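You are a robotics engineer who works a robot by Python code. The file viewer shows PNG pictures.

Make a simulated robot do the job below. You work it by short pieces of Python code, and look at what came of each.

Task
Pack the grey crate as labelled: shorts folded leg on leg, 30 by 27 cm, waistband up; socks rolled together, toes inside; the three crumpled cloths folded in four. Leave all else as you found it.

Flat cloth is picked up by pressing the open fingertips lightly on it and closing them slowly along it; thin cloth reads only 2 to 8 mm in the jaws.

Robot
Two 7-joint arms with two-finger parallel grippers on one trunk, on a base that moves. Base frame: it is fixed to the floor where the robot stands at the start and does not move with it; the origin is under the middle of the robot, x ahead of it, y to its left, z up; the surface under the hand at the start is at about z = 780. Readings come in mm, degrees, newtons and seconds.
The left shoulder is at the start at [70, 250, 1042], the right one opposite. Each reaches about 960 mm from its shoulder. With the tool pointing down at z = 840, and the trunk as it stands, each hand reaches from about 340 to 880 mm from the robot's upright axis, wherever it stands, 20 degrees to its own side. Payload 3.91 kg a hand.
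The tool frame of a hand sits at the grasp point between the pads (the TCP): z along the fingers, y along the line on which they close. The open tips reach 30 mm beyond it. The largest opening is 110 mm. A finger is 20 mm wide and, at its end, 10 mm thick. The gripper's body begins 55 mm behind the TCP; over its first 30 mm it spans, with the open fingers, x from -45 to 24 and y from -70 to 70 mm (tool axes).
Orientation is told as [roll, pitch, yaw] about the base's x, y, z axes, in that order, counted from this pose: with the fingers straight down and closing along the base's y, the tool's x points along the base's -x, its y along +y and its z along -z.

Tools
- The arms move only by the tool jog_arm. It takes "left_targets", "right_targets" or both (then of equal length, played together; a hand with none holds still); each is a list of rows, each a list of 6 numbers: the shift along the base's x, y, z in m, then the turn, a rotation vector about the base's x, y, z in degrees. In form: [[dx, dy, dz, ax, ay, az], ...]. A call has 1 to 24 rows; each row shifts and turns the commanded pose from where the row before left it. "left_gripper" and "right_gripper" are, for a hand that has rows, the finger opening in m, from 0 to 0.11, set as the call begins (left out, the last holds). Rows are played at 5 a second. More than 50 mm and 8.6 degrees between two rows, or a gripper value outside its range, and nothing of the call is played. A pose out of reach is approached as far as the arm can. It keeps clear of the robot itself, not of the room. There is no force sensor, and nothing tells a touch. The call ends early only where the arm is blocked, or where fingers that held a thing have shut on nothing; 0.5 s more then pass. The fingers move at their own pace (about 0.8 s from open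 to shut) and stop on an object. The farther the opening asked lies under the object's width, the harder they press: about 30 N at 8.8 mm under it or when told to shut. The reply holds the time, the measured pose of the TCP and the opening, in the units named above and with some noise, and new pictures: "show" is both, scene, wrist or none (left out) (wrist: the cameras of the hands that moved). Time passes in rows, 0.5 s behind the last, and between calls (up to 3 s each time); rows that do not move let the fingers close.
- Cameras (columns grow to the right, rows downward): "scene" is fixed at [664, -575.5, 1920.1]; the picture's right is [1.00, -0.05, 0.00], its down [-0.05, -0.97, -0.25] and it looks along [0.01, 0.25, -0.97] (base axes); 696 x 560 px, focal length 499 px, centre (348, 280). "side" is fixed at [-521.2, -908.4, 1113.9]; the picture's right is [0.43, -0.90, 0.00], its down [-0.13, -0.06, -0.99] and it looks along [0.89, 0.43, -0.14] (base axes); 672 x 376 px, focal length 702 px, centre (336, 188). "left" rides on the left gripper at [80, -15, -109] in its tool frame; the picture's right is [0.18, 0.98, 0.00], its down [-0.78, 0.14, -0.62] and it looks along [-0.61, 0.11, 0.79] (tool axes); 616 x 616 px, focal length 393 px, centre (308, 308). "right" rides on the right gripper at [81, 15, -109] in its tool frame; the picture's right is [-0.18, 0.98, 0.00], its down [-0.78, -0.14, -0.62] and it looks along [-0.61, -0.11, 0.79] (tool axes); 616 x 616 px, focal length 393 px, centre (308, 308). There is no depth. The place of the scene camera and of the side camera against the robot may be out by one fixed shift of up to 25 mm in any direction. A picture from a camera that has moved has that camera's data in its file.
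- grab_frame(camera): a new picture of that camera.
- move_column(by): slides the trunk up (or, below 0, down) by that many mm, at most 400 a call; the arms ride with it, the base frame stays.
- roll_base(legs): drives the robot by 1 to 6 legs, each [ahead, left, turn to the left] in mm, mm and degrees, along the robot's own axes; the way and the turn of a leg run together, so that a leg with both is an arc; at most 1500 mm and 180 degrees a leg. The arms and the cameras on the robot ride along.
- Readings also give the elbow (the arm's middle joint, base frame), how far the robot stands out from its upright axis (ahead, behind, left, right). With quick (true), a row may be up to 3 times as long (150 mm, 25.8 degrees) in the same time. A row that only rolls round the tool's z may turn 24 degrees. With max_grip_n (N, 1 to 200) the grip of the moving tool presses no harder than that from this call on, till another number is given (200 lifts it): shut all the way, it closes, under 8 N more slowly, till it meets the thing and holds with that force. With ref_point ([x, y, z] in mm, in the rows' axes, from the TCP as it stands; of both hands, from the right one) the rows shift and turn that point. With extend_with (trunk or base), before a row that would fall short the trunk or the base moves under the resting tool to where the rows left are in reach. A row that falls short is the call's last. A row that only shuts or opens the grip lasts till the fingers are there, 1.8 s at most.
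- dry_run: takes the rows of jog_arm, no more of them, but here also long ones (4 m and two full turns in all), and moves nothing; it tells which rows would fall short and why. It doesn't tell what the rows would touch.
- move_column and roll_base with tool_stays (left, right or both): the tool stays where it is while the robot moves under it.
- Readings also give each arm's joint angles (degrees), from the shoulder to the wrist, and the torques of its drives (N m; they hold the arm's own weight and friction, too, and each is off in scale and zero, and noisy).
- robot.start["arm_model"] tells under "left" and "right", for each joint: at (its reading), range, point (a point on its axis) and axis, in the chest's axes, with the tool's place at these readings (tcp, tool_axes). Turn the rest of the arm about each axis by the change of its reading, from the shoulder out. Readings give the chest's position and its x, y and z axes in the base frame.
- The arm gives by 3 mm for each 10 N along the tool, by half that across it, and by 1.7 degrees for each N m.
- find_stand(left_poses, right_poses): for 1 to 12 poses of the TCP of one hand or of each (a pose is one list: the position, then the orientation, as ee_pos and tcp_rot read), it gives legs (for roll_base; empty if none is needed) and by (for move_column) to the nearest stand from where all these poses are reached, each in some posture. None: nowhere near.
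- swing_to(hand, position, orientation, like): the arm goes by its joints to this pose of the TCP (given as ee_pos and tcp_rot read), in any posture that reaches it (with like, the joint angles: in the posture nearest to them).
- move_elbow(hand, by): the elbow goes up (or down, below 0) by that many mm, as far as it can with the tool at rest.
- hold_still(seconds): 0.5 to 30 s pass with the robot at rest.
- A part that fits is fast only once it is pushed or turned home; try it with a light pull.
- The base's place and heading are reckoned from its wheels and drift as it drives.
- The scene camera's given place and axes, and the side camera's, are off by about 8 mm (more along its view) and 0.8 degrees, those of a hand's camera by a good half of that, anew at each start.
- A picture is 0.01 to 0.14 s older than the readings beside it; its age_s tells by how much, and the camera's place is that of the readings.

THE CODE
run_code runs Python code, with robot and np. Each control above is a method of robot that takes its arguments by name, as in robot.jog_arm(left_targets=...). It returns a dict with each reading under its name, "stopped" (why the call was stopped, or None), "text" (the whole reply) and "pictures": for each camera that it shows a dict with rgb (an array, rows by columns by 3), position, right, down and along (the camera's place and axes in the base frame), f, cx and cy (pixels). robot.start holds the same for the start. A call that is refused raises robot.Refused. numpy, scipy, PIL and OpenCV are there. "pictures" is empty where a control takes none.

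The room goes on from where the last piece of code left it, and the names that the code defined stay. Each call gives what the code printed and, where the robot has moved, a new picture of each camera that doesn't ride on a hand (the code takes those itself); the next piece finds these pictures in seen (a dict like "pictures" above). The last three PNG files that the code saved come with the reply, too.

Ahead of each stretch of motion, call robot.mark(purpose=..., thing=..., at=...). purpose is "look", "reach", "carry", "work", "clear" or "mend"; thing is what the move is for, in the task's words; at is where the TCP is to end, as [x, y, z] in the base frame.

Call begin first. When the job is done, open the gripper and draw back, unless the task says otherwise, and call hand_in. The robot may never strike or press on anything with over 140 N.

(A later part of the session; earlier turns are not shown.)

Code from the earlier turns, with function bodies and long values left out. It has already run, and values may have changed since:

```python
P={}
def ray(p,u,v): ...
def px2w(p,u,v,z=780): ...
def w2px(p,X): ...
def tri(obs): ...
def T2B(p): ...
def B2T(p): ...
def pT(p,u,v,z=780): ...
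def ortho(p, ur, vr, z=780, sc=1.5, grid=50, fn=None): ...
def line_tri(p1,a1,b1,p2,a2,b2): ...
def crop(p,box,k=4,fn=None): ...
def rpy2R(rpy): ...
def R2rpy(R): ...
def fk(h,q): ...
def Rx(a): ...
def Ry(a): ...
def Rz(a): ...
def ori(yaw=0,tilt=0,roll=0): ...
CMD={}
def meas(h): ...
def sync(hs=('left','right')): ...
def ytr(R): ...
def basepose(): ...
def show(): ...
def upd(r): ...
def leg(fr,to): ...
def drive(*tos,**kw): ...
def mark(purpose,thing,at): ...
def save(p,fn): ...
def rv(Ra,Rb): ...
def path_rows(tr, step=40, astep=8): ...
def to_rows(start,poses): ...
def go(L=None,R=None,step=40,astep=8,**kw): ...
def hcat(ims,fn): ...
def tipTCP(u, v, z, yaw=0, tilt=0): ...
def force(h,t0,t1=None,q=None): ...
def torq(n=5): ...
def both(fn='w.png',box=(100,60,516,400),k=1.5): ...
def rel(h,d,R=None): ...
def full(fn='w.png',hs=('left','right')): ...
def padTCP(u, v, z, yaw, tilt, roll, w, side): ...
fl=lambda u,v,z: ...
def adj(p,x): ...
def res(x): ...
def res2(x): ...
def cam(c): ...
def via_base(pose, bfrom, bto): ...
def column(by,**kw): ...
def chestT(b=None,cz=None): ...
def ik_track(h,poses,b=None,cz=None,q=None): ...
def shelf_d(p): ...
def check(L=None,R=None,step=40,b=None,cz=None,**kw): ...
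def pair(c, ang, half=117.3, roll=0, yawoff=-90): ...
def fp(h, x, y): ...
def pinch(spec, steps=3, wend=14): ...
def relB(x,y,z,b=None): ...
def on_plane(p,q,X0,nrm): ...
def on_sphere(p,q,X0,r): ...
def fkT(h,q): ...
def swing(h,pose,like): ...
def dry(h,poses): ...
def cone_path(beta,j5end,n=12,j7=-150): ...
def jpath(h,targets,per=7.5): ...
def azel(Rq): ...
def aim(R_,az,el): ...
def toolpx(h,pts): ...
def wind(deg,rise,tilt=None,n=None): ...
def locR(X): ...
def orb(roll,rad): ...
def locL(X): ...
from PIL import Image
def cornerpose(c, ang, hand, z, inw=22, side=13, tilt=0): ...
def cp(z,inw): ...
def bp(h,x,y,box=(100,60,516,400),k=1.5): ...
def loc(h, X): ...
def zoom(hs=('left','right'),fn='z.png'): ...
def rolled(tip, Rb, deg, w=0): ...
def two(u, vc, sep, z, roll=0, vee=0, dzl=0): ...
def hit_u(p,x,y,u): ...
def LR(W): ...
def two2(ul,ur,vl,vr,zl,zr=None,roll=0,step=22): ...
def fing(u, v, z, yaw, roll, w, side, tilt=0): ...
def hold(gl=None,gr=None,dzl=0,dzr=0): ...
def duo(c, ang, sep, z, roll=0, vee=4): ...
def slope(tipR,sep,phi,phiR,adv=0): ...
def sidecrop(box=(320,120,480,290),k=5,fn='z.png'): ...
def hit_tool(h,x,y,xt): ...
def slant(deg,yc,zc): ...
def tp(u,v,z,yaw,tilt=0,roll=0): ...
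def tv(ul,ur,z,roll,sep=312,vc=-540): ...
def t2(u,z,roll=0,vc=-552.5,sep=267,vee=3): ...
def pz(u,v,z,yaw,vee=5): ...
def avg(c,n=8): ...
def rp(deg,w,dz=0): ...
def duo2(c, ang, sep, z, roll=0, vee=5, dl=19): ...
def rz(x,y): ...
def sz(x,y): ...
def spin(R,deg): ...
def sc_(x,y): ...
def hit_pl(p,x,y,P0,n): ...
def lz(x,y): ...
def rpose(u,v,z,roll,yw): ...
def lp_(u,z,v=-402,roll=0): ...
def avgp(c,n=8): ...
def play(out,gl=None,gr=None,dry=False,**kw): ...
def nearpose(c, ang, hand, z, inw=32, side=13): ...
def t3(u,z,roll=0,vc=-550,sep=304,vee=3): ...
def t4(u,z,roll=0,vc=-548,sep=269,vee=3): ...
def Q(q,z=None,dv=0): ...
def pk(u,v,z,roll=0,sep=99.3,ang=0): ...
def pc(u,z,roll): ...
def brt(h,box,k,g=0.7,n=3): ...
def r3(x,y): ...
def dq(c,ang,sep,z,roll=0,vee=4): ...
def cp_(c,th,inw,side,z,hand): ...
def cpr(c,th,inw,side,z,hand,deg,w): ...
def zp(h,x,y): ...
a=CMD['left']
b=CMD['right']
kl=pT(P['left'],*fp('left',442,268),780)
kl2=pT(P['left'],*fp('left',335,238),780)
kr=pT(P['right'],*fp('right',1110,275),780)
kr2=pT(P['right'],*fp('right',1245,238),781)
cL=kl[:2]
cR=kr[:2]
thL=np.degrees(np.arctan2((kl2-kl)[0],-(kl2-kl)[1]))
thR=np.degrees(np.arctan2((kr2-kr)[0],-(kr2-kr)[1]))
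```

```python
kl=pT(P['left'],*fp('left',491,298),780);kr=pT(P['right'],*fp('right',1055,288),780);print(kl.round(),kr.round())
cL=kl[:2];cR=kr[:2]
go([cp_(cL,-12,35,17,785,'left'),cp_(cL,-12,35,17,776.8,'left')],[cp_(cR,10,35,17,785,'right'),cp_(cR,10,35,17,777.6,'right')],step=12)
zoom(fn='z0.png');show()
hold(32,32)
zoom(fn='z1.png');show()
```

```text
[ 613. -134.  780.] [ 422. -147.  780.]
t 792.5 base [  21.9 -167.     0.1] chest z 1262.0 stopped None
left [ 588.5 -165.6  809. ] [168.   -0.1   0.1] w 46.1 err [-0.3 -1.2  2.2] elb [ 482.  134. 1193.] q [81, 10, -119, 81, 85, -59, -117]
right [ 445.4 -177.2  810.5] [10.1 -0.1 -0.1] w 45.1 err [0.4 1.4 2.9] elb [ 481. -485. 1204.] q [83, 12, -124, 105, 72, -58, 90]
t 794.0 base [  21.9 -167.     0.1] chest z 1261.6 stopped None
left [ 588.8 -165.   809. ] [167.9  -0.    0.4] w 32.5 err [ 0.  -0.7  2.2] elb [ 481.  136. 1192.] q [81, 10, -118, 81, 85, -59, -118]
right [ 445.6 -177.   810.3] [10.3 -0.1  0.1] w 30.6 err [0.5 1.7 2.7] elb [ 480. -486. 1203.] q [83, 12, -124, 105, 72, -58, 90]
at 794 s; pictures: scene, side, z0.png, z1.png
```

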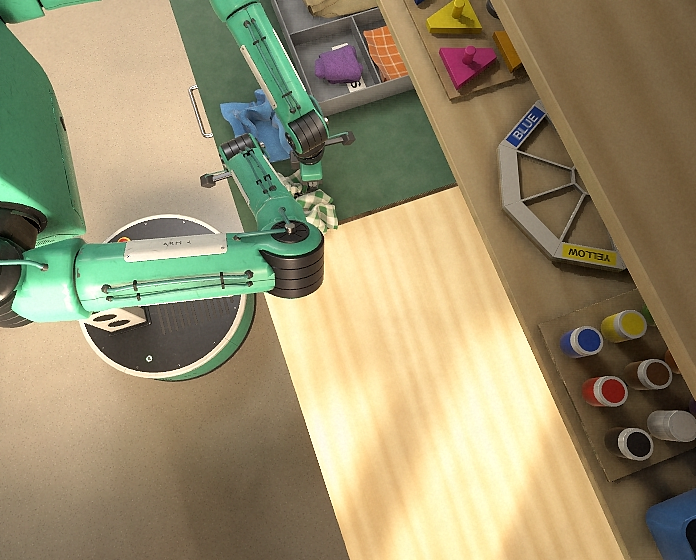

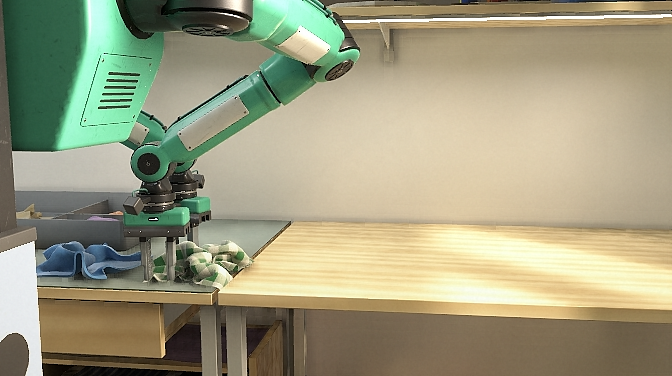

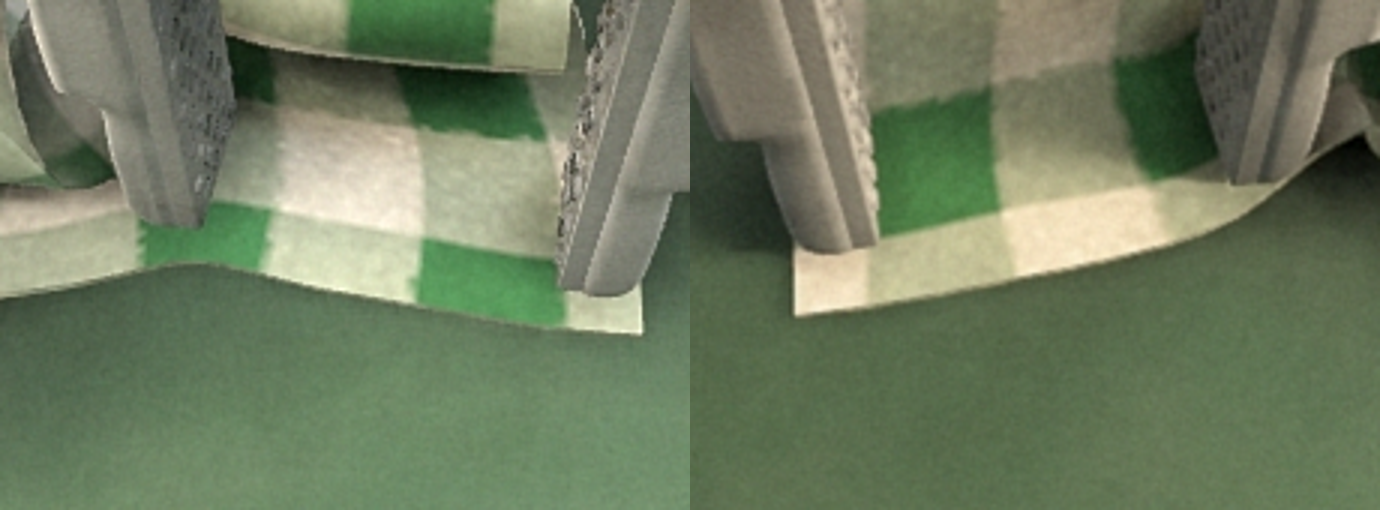

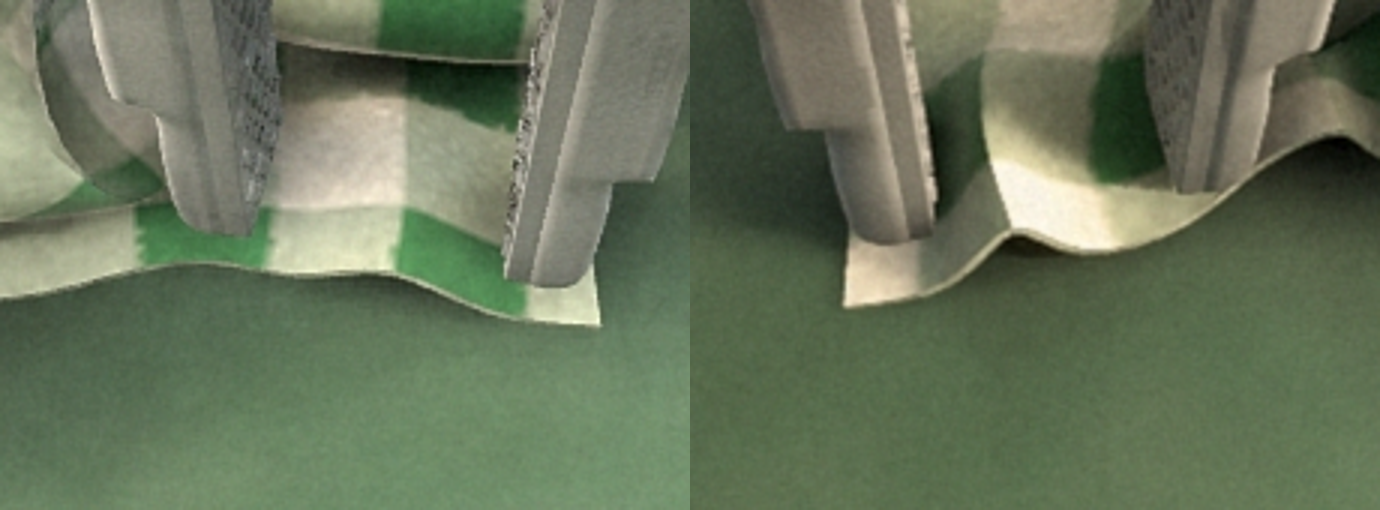

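```python
go([cpr(cL,-12,35,17,775.8,'left',2,32)],None)
hold(18,16)
zoom(fn='z1.png');show()
```

```text
t 795.7 base [  21.8 -167.1    0.1] chest z 1261.9 stopped None
left [ 588.2 -168.2  809.5] [168.2  -0.3  -1.3] w 18.7 err [-0.4 -2.8  3.2] elb [ 483.  128. 1194.] q [82, 9, -119, 81, 84, -60, -116]
right [ 445.4 -177.9  810.2] [10.1  0.1  0.4] w 15.0 err [0.3 0.7 2.6] elb [ 480. -488. 1203.] q [83, 12, -124, 106, 71, -58, 90]
at 796 s; pictures: scene, side, z1.png
```

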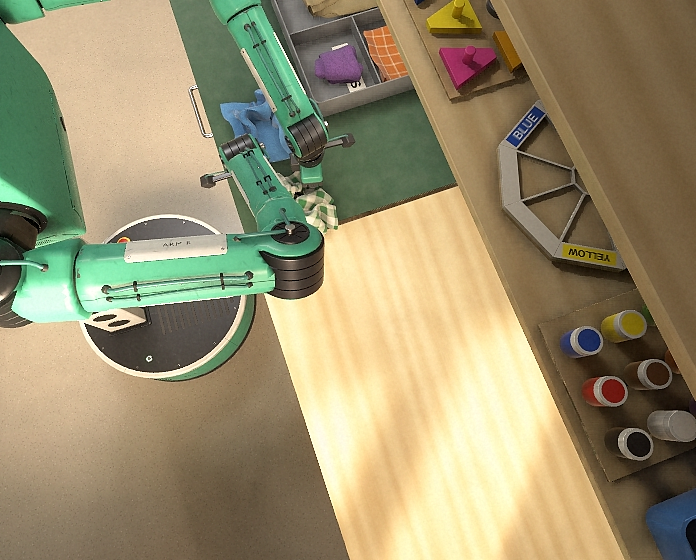

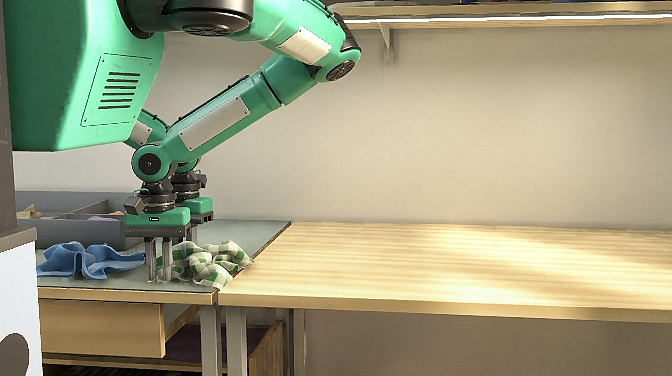

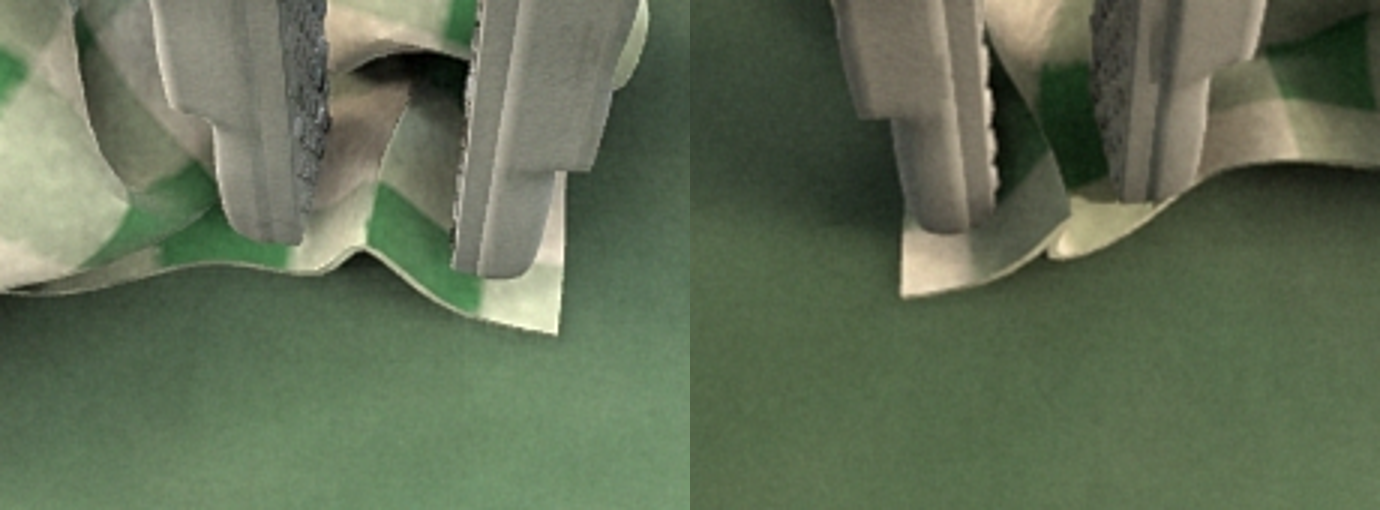

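```python
hold(0,0,0.8,0.5)
zoom(fn='z1.png');show()
```

```text
t 800.9 base [  21.9 -167.     0.1] chest z 1261.9 stopped None
left [ 588.3 -167.7  809.4] [167.8  -0.1  -1.4] w 3.0 err [-0.3 -2.3  2.3] elb [ 483.  128. 1194.] q [82, 9, -119, 81, 85, -60, -117]
right [ 445.2 -177.3  810.3] [10.3 -0.2  0.2] w 2.7 err [0.1 1.4 2.2] elb [ 480. -487. 1202.] q [83, 12, -124, 105, 72, -58, 90]
at 801 s; pictures: scene, side, z1.png
```

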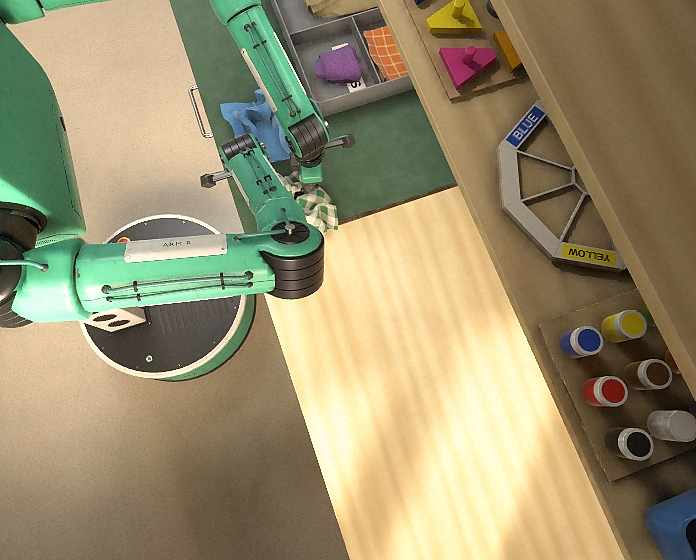

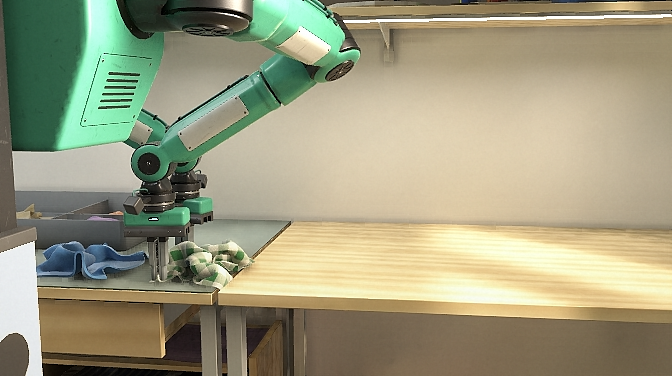

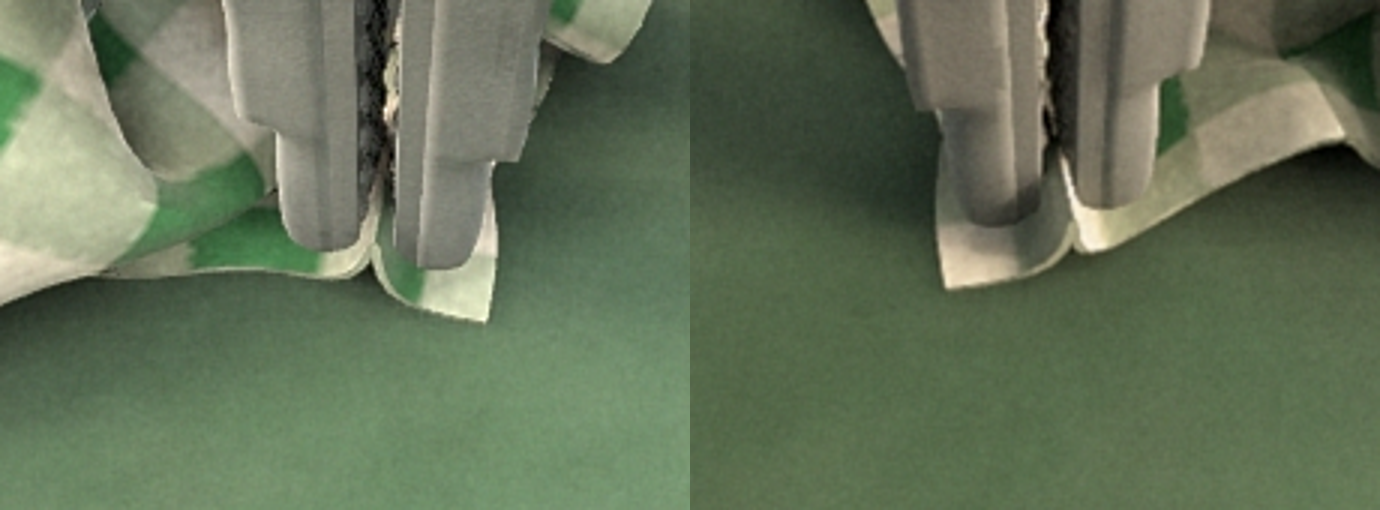

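```python
W=[duo((515,-180),-86,150,815,0,0),duo((505,-215),-82,180,900,0,1),duo((495,-245),-62,200,1000,0,2),duo((490,-255),-30,210,1070,0,3),duo((485,-255),0,215,1095,0,3)]
r=check(*LR(W));print(r['text'][:100])
if r['text'].startswith('every'):
    mark('carry','green checked cloth',[485,-255,1125])
    go(*LR(W),step=30)
show();full('w.png');sidecrop((120,40,340,310),4)
```

```text
left n 18 ikerr 0 shelf: elb 252 wr 158 cam 148 | elb vmin 126 zmin 1197 cam zmin 929 end [ 440.  221. 1404.] | lim [57. 32. 29. 30. 57. 40. 60.] q [ 113.   23. -107.  114.  107.  -72.   -4.]
right n 18 ikerr 0 shelf: elb 263 wr 257 cam 259 | elb vmin -710 zmin 1208 cam zmin 929 end [ 341. -710. 1377.] | lim [53. 36. 23.  9. 60. 38. 75.] q [ 116.   50. -112.  124.  104.  -77.  -20.]
dry 18 every row is in reach
every row is in reach
t 806.1 base [  21.9 -167.     0.1] chest z 1261.0 stopped None
left [ 485.2 -146.1 1123.8] [-90.1   3.2   0.1] w 2.9 err [ 0.2 -0.1 -1.2] elb [ 436.  221. 1410.] q [114, 23, -108, 115, 108, -71, -4]
right [ 484.6 -363.1 1123.6] [90.   3.1  0. ] w 2.7 err [-0.4  0.9 -1.4] elb [ 339. -710. 1376.] q [116, 49, -112, 124, 104, -77, -20]
at 807 s; pictures: scene, side, w.png, z.png
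```

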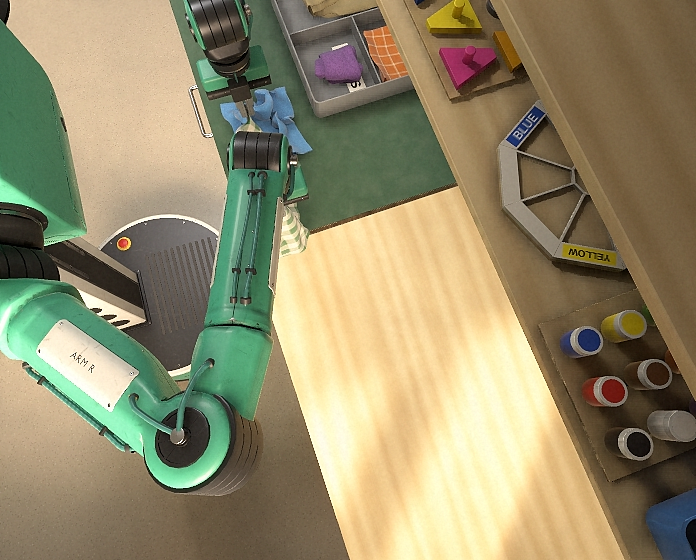

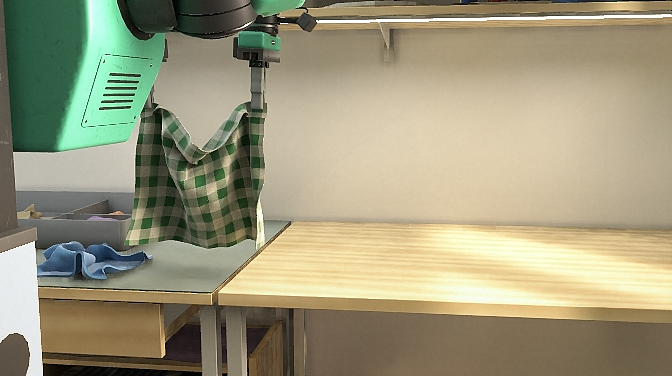

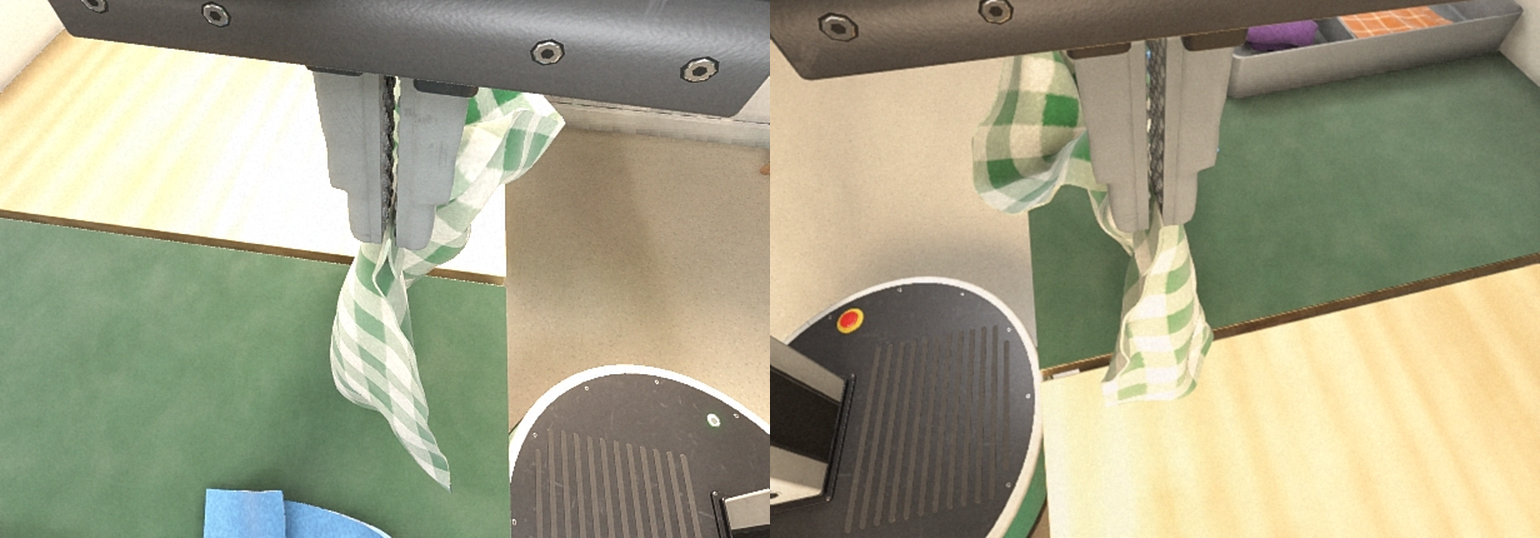

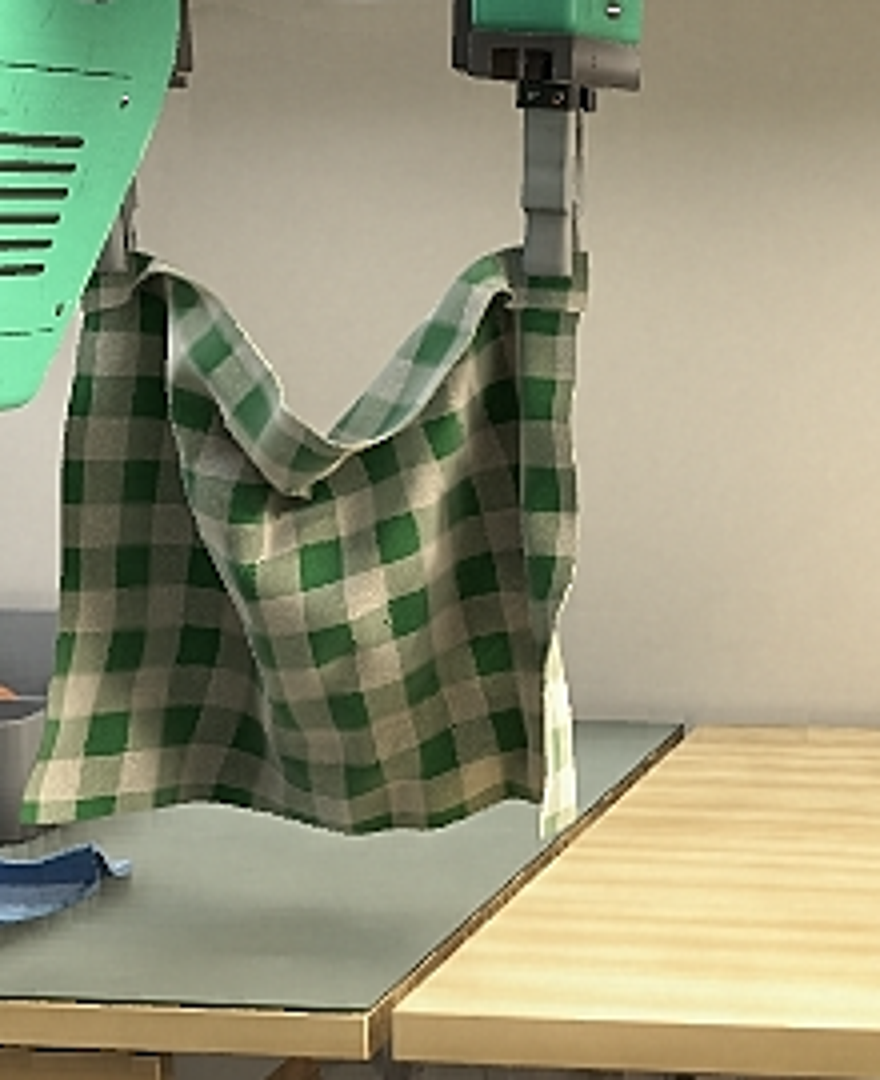

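```python
mark('carry','green checked cloth',[420,-545,1110])
drive((11,-513,0))
b=basepose();print(b)
W=[two(445,-560,240,1090,0,3),two(410,-545,257,1080,0,3)]
r=check(*LR(W));print(r['text'][:100])
if r['text'].startswith('every'): go(*LR(W),step=25)
show();full('w.png');sidecrop((260,40,520,330),3)
```

```text
[   7.2 -516.2   -0.1]
left n 4 ikerr 0 shelf: elb 329 wr 283 cam 285 | elb vmin -103 zmin 1404 cam zmin 1215 end [ 383.  -51. 1404.] | lim [ 54.  50.  36.  14.  57.  44. 167.] q [ 116.   35. -111.  130.  104.  -70.   -1.]
right n 4 ikerr 0 shelf: elb 399 wr 283 cam 285 | elb vmin -1051 zmin 1378 cam zmin 1215 end [  343. -1040.  1383.] | lim [ 54.  69.  36.  11.  60.  39. 155.] q [ 116.   46. -111.  133.  102.  -73.   -8.]
dry 4 every row is in reach
every row is in reach
t 812.2 base [   7.2 -516.1   -0.1] chest z 1261.3 stopped None
left [ 410.1 -412.9 1109.5] [-90.1   3.1  -0.1] w 2.9 err [ 0.1  2.  -0.5] elb [ 382.  -47. 1402.] q [116, 36, -110, 131, 103, -70, -1]
right [ 410.2 -673.9 1110.1] [89.9  3.2  0.1] w 2.7 err [0.2 1.2 0.1] elb [  343. -1040.  1385.] q [116, 46, -111, 134, 102, -73, -7]
at 814 s; pictures: scene, side, w.png, z.png
```

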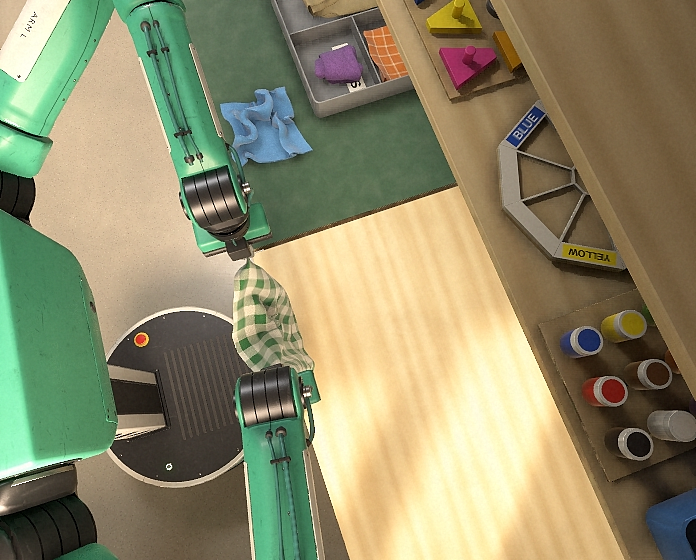

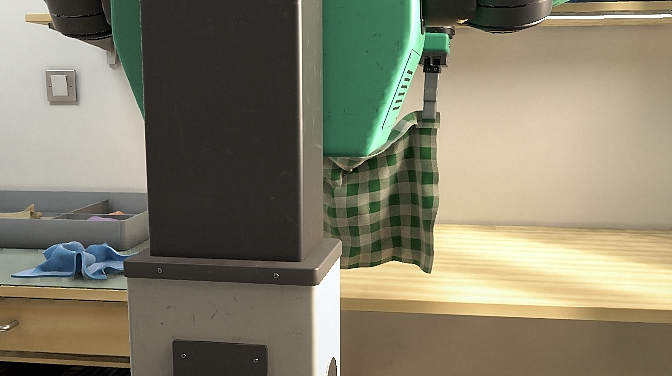

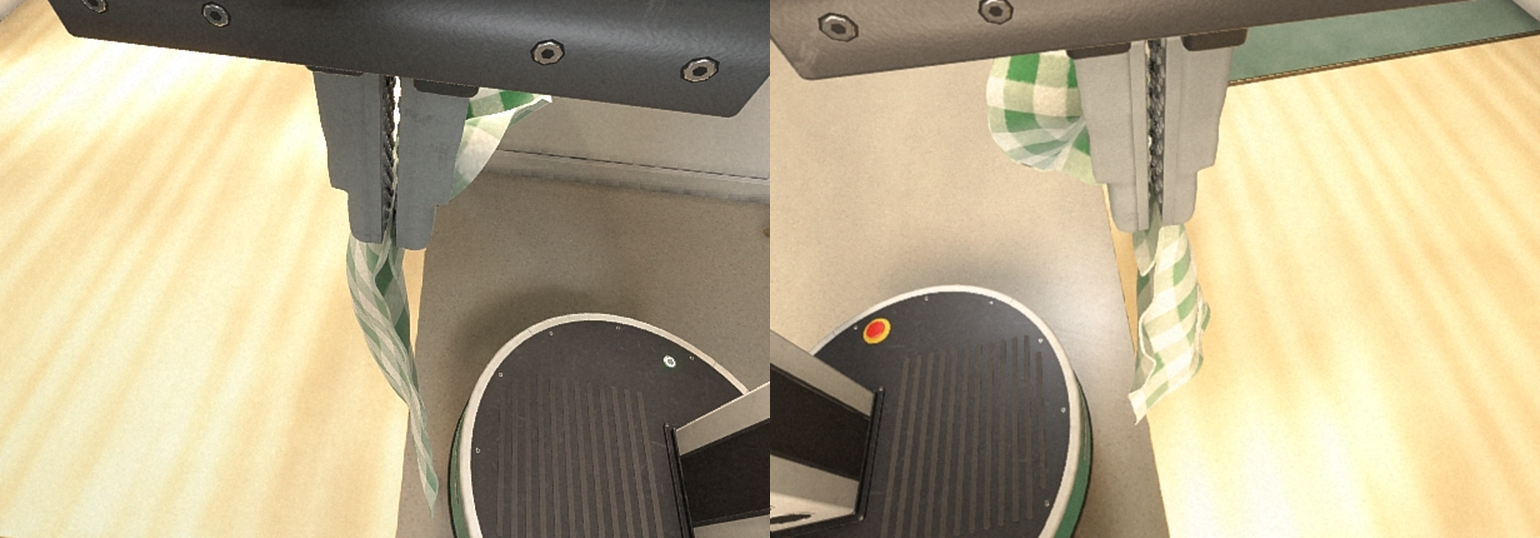

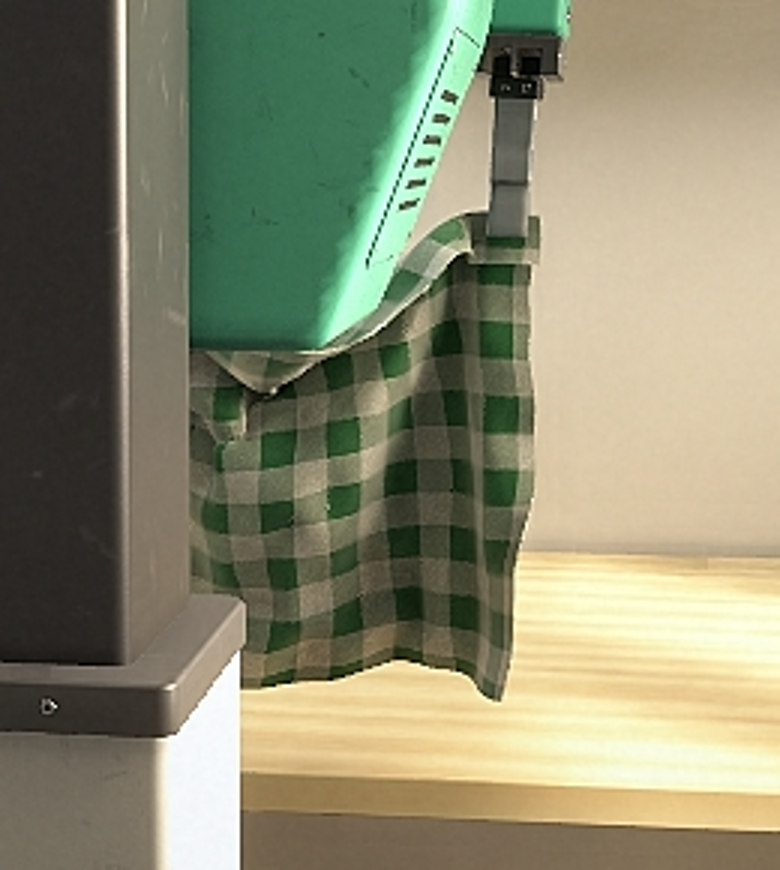

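```python
A=avgp('scene',10);Image.fromarray(A['rgb']).crop((215,240,335,390)).resize((960,1200),Image.BICUBIC).save('o.png')
B=avgp('side',8);Image.fromarray(B['rgb']).crop((315,95,455,285)).resize((840,1140),Image.BICUBIC).save('z.png')
# table edge in the robot's frame
print([pT(P['left'],*fp('left',*q),778).round() for q in[(425,260),(397,530)]],[pT(P['right'],*fp('right',*q),778).round() for q in[(1100,200),(1168,535)]])
```

```text
[array([ 397., -569.,  778.]), array([ 390., -355.,  778.])] [array([ 387., -448.,  778.]), array([ 403., -744.,  778.])]
at 816 s; pictures: o.png, z.png
```

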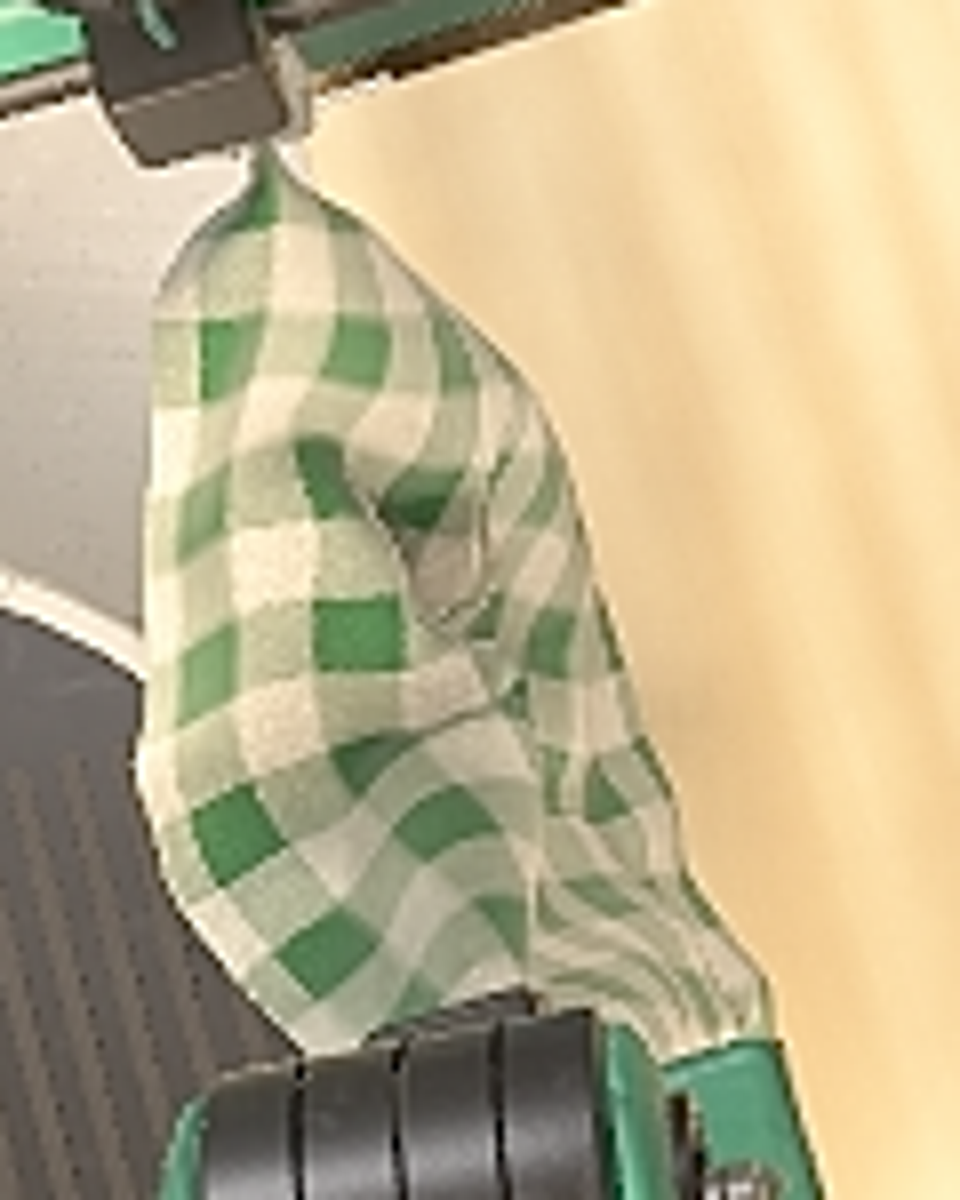

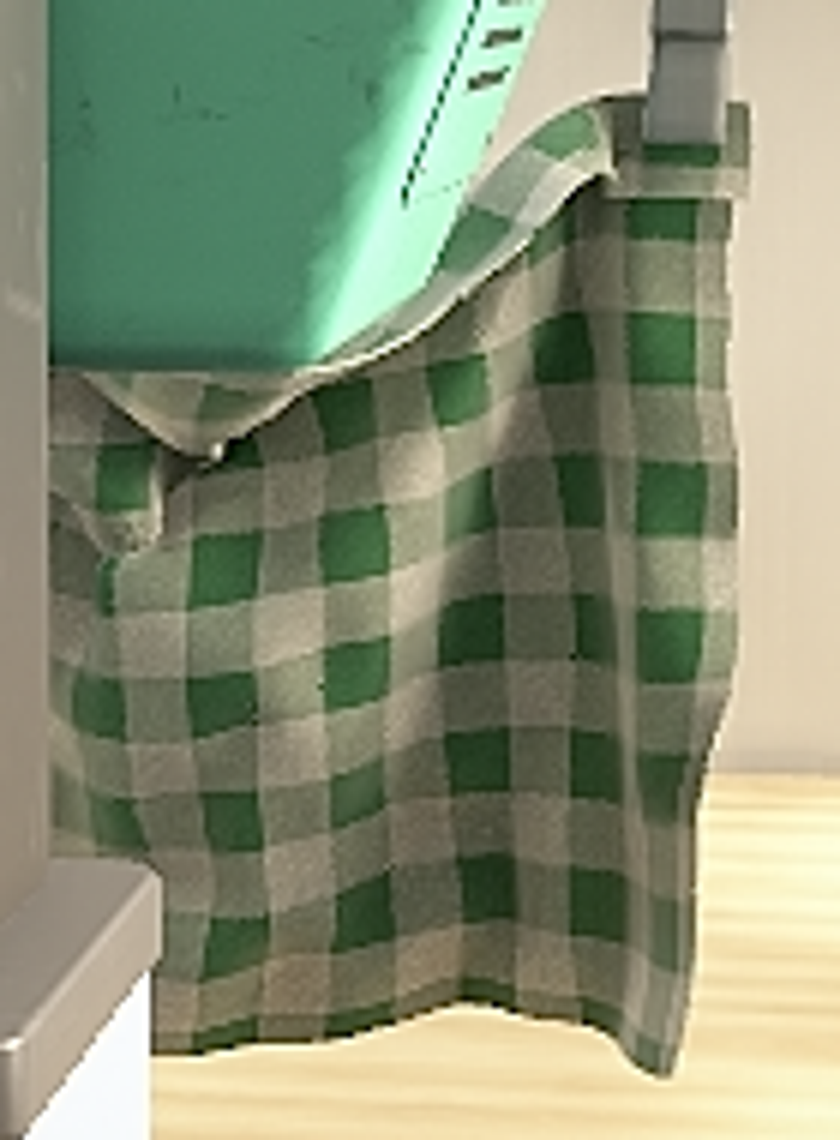

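```python
def sp(x,y):return 315+x/6-.5,95+y/6-.5
X=meas('right')[0]-[0,0,30]
print('tip px',(w2px(P['side'],T2B(X))+.5-[315,95])*6)
for q in[(688,142),(665,240),(665,313),(665,385),(668,462),(668,533),(670,608),(670,682),(662,757),(655,825),(650,900),(655,970),(660,1075),(460,1003),(200,1052)]:
    print(q,hit_pl(P['side'],*sp(*q),(410,0,0),np.array([1.,0,0])).round())
```

```text
tip px [654.3 137.8]
(688, 142) [ 410. -683. 1079.]
(665, 240) [ 410. -677. 1053.]
(665, 313) [ 410. -677. 1033.]
(665, 385) [ 410. -677. 1013.]
(668, 462) [ 410. -678.  992.]
(668, 533) [ 410. -679.  973.]
(670, 608) [ 410. -679.  952.]
(670, 682) [ 410. -680.  931.]
(662, 757) [ 410. -678.  910.]
(655, 825) [ 410. -676.  891.]
(650, 900) [ 410. -675.  870.]
(655, 970) [ 410. -676.  850.]
(660, 1075) [ 410. -678.  820.]
(460, 1003) [ 410. -622.  839.]
(200, 1052) [ 410. -549.  823.]
at 816 s; pictures: none, as the robot has not moved
```

```python
def g3(u,z,roll=0,sep=290,vee=3,ang=2.3): return duo((u,-545+(u-400)*np.tan(np.radians(ang))),ang,sep,z,roll,vee)
W=[g3(380,1068,sep=275),g3(370,1040,sep=285),g3(369,990,sep=288)]
r=check(*LR(W));print(r['text'][:200])
if r['text'].startswith('every'):
    mark('work','green checked cloth',[369,-545,1020])
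    go(*LR(W),step=25)
show();full('w.png')
A=avgp('scene',6);hcat([Image.fromarray(A['rgb']).crop((195,240,335,410)).resize((700,850),Image.BICUBIC),Image.fromarray(cam('side')['rgb']).crop((315,140,485,350)).resize((688,850),Image.BICUBIC)],'o.png')
```

```text
left n 4 ikerr 0 shelf: elb 339 wr 368 cam 376 | elb vmin -54 zmin 1359 cam zmin 1125 end [ 403.  -54. 1359.] | lim [ 54.  58.  28.   6.  63.  47. 159.] q [ 108.   35. -119.  138.   86.  -63.   13.]
right n 4 ikerr 0 shelf: elb 391 wr 356 cam 358 | elb vmin -1054 zmin 1337 cam zmin 1125 end [  351. -1049.  1337.] | lim [ 55.  70.  27.   5.  64.  42. 164.] q [ 107.   47. -120.  139.   85.  -67.   -3.]
dry 4 every row is in reach
every row is in reach
t 818.2 base [   7.2 -516.1   -0.1] chest z 1260.1 stopped None
left [ 362.8 -398.5 1020.1] [-87.8   3.1  -0.2] w 2.9 err [-0.3  2.3  0.1] elb [ 401.  -51. 1360.] q [109, 35, -120, 139, 86, -63, 13]
right [ 373.6 -690.  1020.8] [92.3  2.9  0.3] w 2.7 err [-1.2  1.7  0.8] elb [  353. -1048.  1337.] q [107, 47, -119, 140, 86, -68, -2]
at 820 s; pictures: scene, side, w.png, o.png
```

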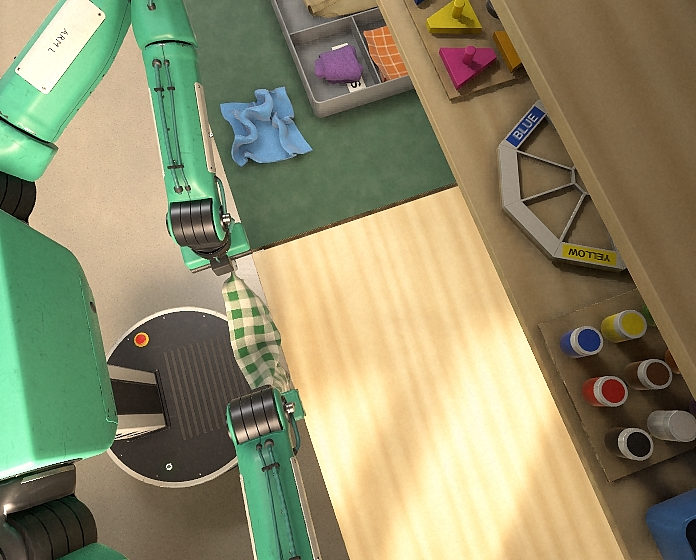

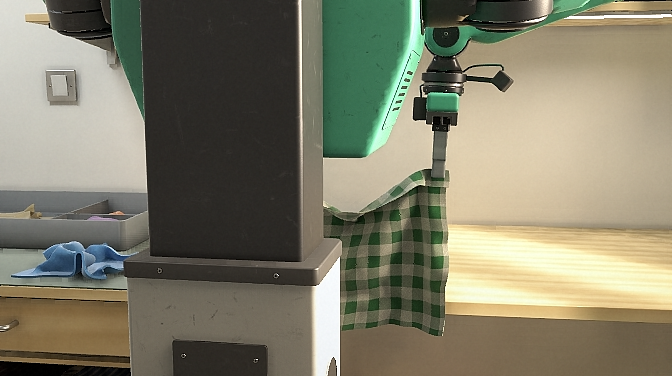

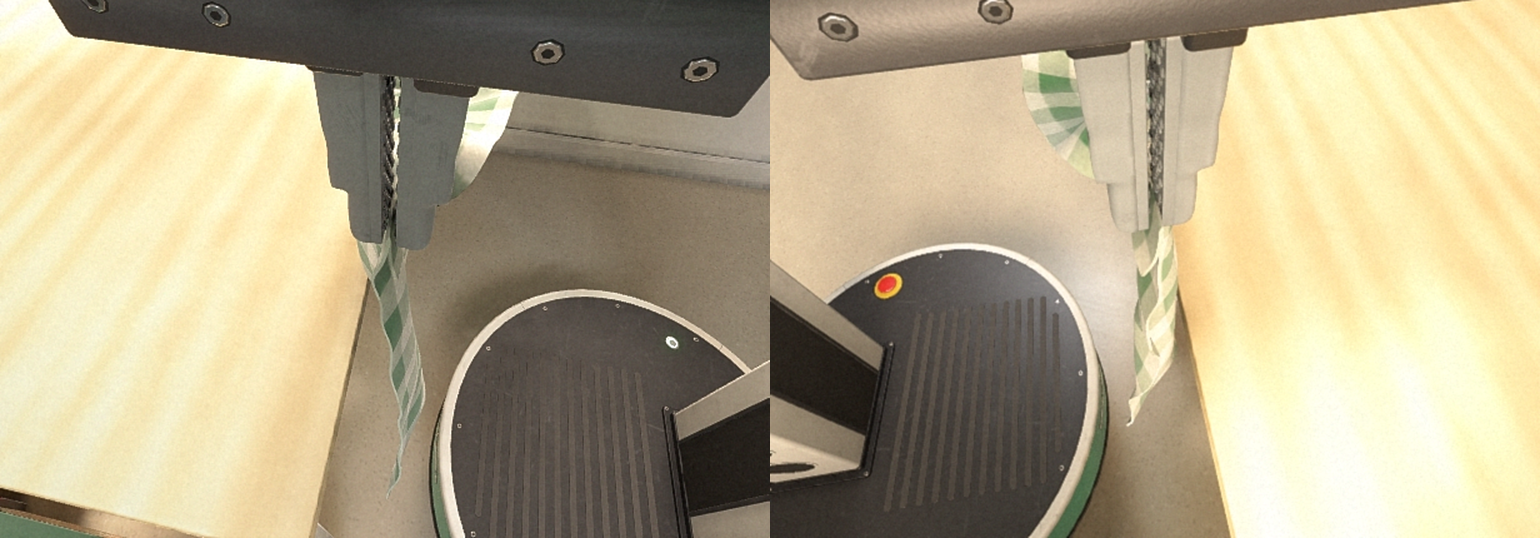

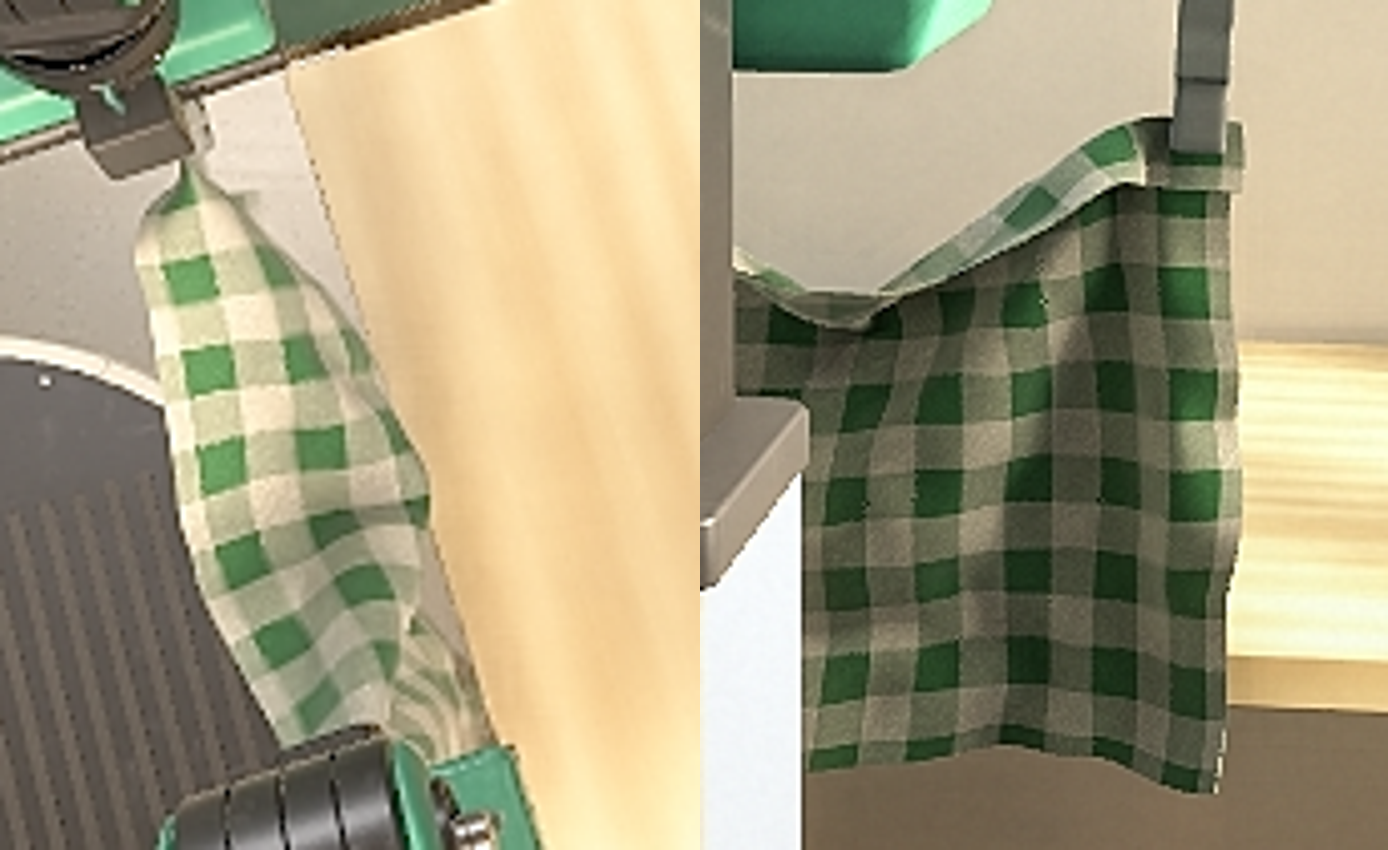

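```python
for h in('left','right'):
    X=meas(h)[0]-[0,0,20];print(h,(w2px(P['scene'],T2B(X))+.5-[195,240])*5,(w2px(P['side'],T2B(X))+.5-[315,140])*4.047+[700,0])
sc=[(182,205),(190,280),(208,368),(222,462),(243,560),(280,645),(320,708)]
sd={1:(1195,160),2:(1110,145),3:(1030,205),4:(955,255),5:(880,290),6:(780,285)}
for i,a in enumerate(sc):
    for k,b in sd.items():
        X,e=tri([(P['scene'],195+a[0]/5-.5,240+a[1]/5-.5),(P['side'],315+(b[0]-700)/4.047-.5,140+b[1]/4.047-.5)])
        if np.abs(e).max()<9:print(i+1,k,B2T(X).round(),e)
```

```text
left [154.3 104.3] [446.7 116. ]
right [401.  833.9] [1178.2  118.2]
4 6 [ 341. -533.  938.] [array([1. , 2.2]), array([-2.9, -0.6])]
5 5 [ 338. -572.  937.] [array([0.9, 2.2]), array([-2.9, -0.5])]
6 3 [ 348. -621.  971.] [array([2.4, 6.6]), array([-8.2, -1.1])]
6 4 [ 344. -605.  950.] [array([-0.,  0.]), array([ 0., -0.])]
6 5 [ 340. -590.  935.] [array([-2.7, -6.3]), array([8.6, 1.2])]
7 2 [ 358. -651.  993.] [array([2.4, 7.1]), array([-8.5, -0.9])]
7 3 [ 354. -634.  968.] [array([-0.1, -0.3]), array([0.5, 0. ])]
at 820 s; pictures: none, as the robot has not moved
```

```python
def g3(u,z,roll=0,sep=336,vee=3,ang=2.3): return duo((u,-545+(u-400)*np.tan(np.radians(ang))),ang,sep,z,roll,vee)
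W=[g3(378,989,sep=318),g3(395,985,sep=332)]
W2=[g3(430,975),g3(505,940,-8),g3(588,865,-15),g3(645,820,-15),g3(688,797,-14)]
r=check(*LR(W+W2));print(r['text'][:200])
if r['text'].startswith('every'):
    mark('work','green checked cloth',[695,-533,826])
    go(*LR(W),step=18)
show()
A=avgp('scene',4);hcat([Image.fromarray(A['rgb']).crop((195,230,345,420)).resize((671,850),Image.BICUBIC),Image.fromarray(cam('side')['rgb']).crop((315,140,485,350)).resize((688,850),Image.BICUBIC)],'o.png')
```

```text
left n 13 ikerr 0 shelf: elb 291 wr 211 cam 290 | elb vmin -174 zmin 1186 cam zmin 928 end [ 460. -174. 1186.] | lim [ 61.  39.  25.   6.  51.  45. 116.] q [  80.   16. -117.   53.  113.  -70.  -56.]
right n 13 ikerr 0 shelf: elb 297 wr 202 cam 277 | elb vmin -1064 zmin 1180 cam zmin 928 end [ 457. -864. 1180.] | lim [ 62.  40.  26.   6.  53.  42. 107.] q [  79.   17. -115.   48.  111.  -73.  -65.]
dry 13 every row is in reach
every row is in reach
t 821.2 base [   7.2 -516.1   -0.1] chest z 1260.1 stopped None
left [ 388.3 -375.1 1014.8] [-87.8   3.1  -0.2] w 2.9 err [-0.   2.6 -0.2] elb [ 383.  -25. 1353.] q [109, 40, -121, 136, 86, -64, 6]
right [ 401.  -711.2 1015.2] [92.3  2.8 -0.1] w 2.7 err [-0.7  1.4  0.2] elb [  338. -1064.  1331.] q [107, 50, -120, 136, 86, -68, -9]
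at 822 s; pictures: scene, side, o.png
```

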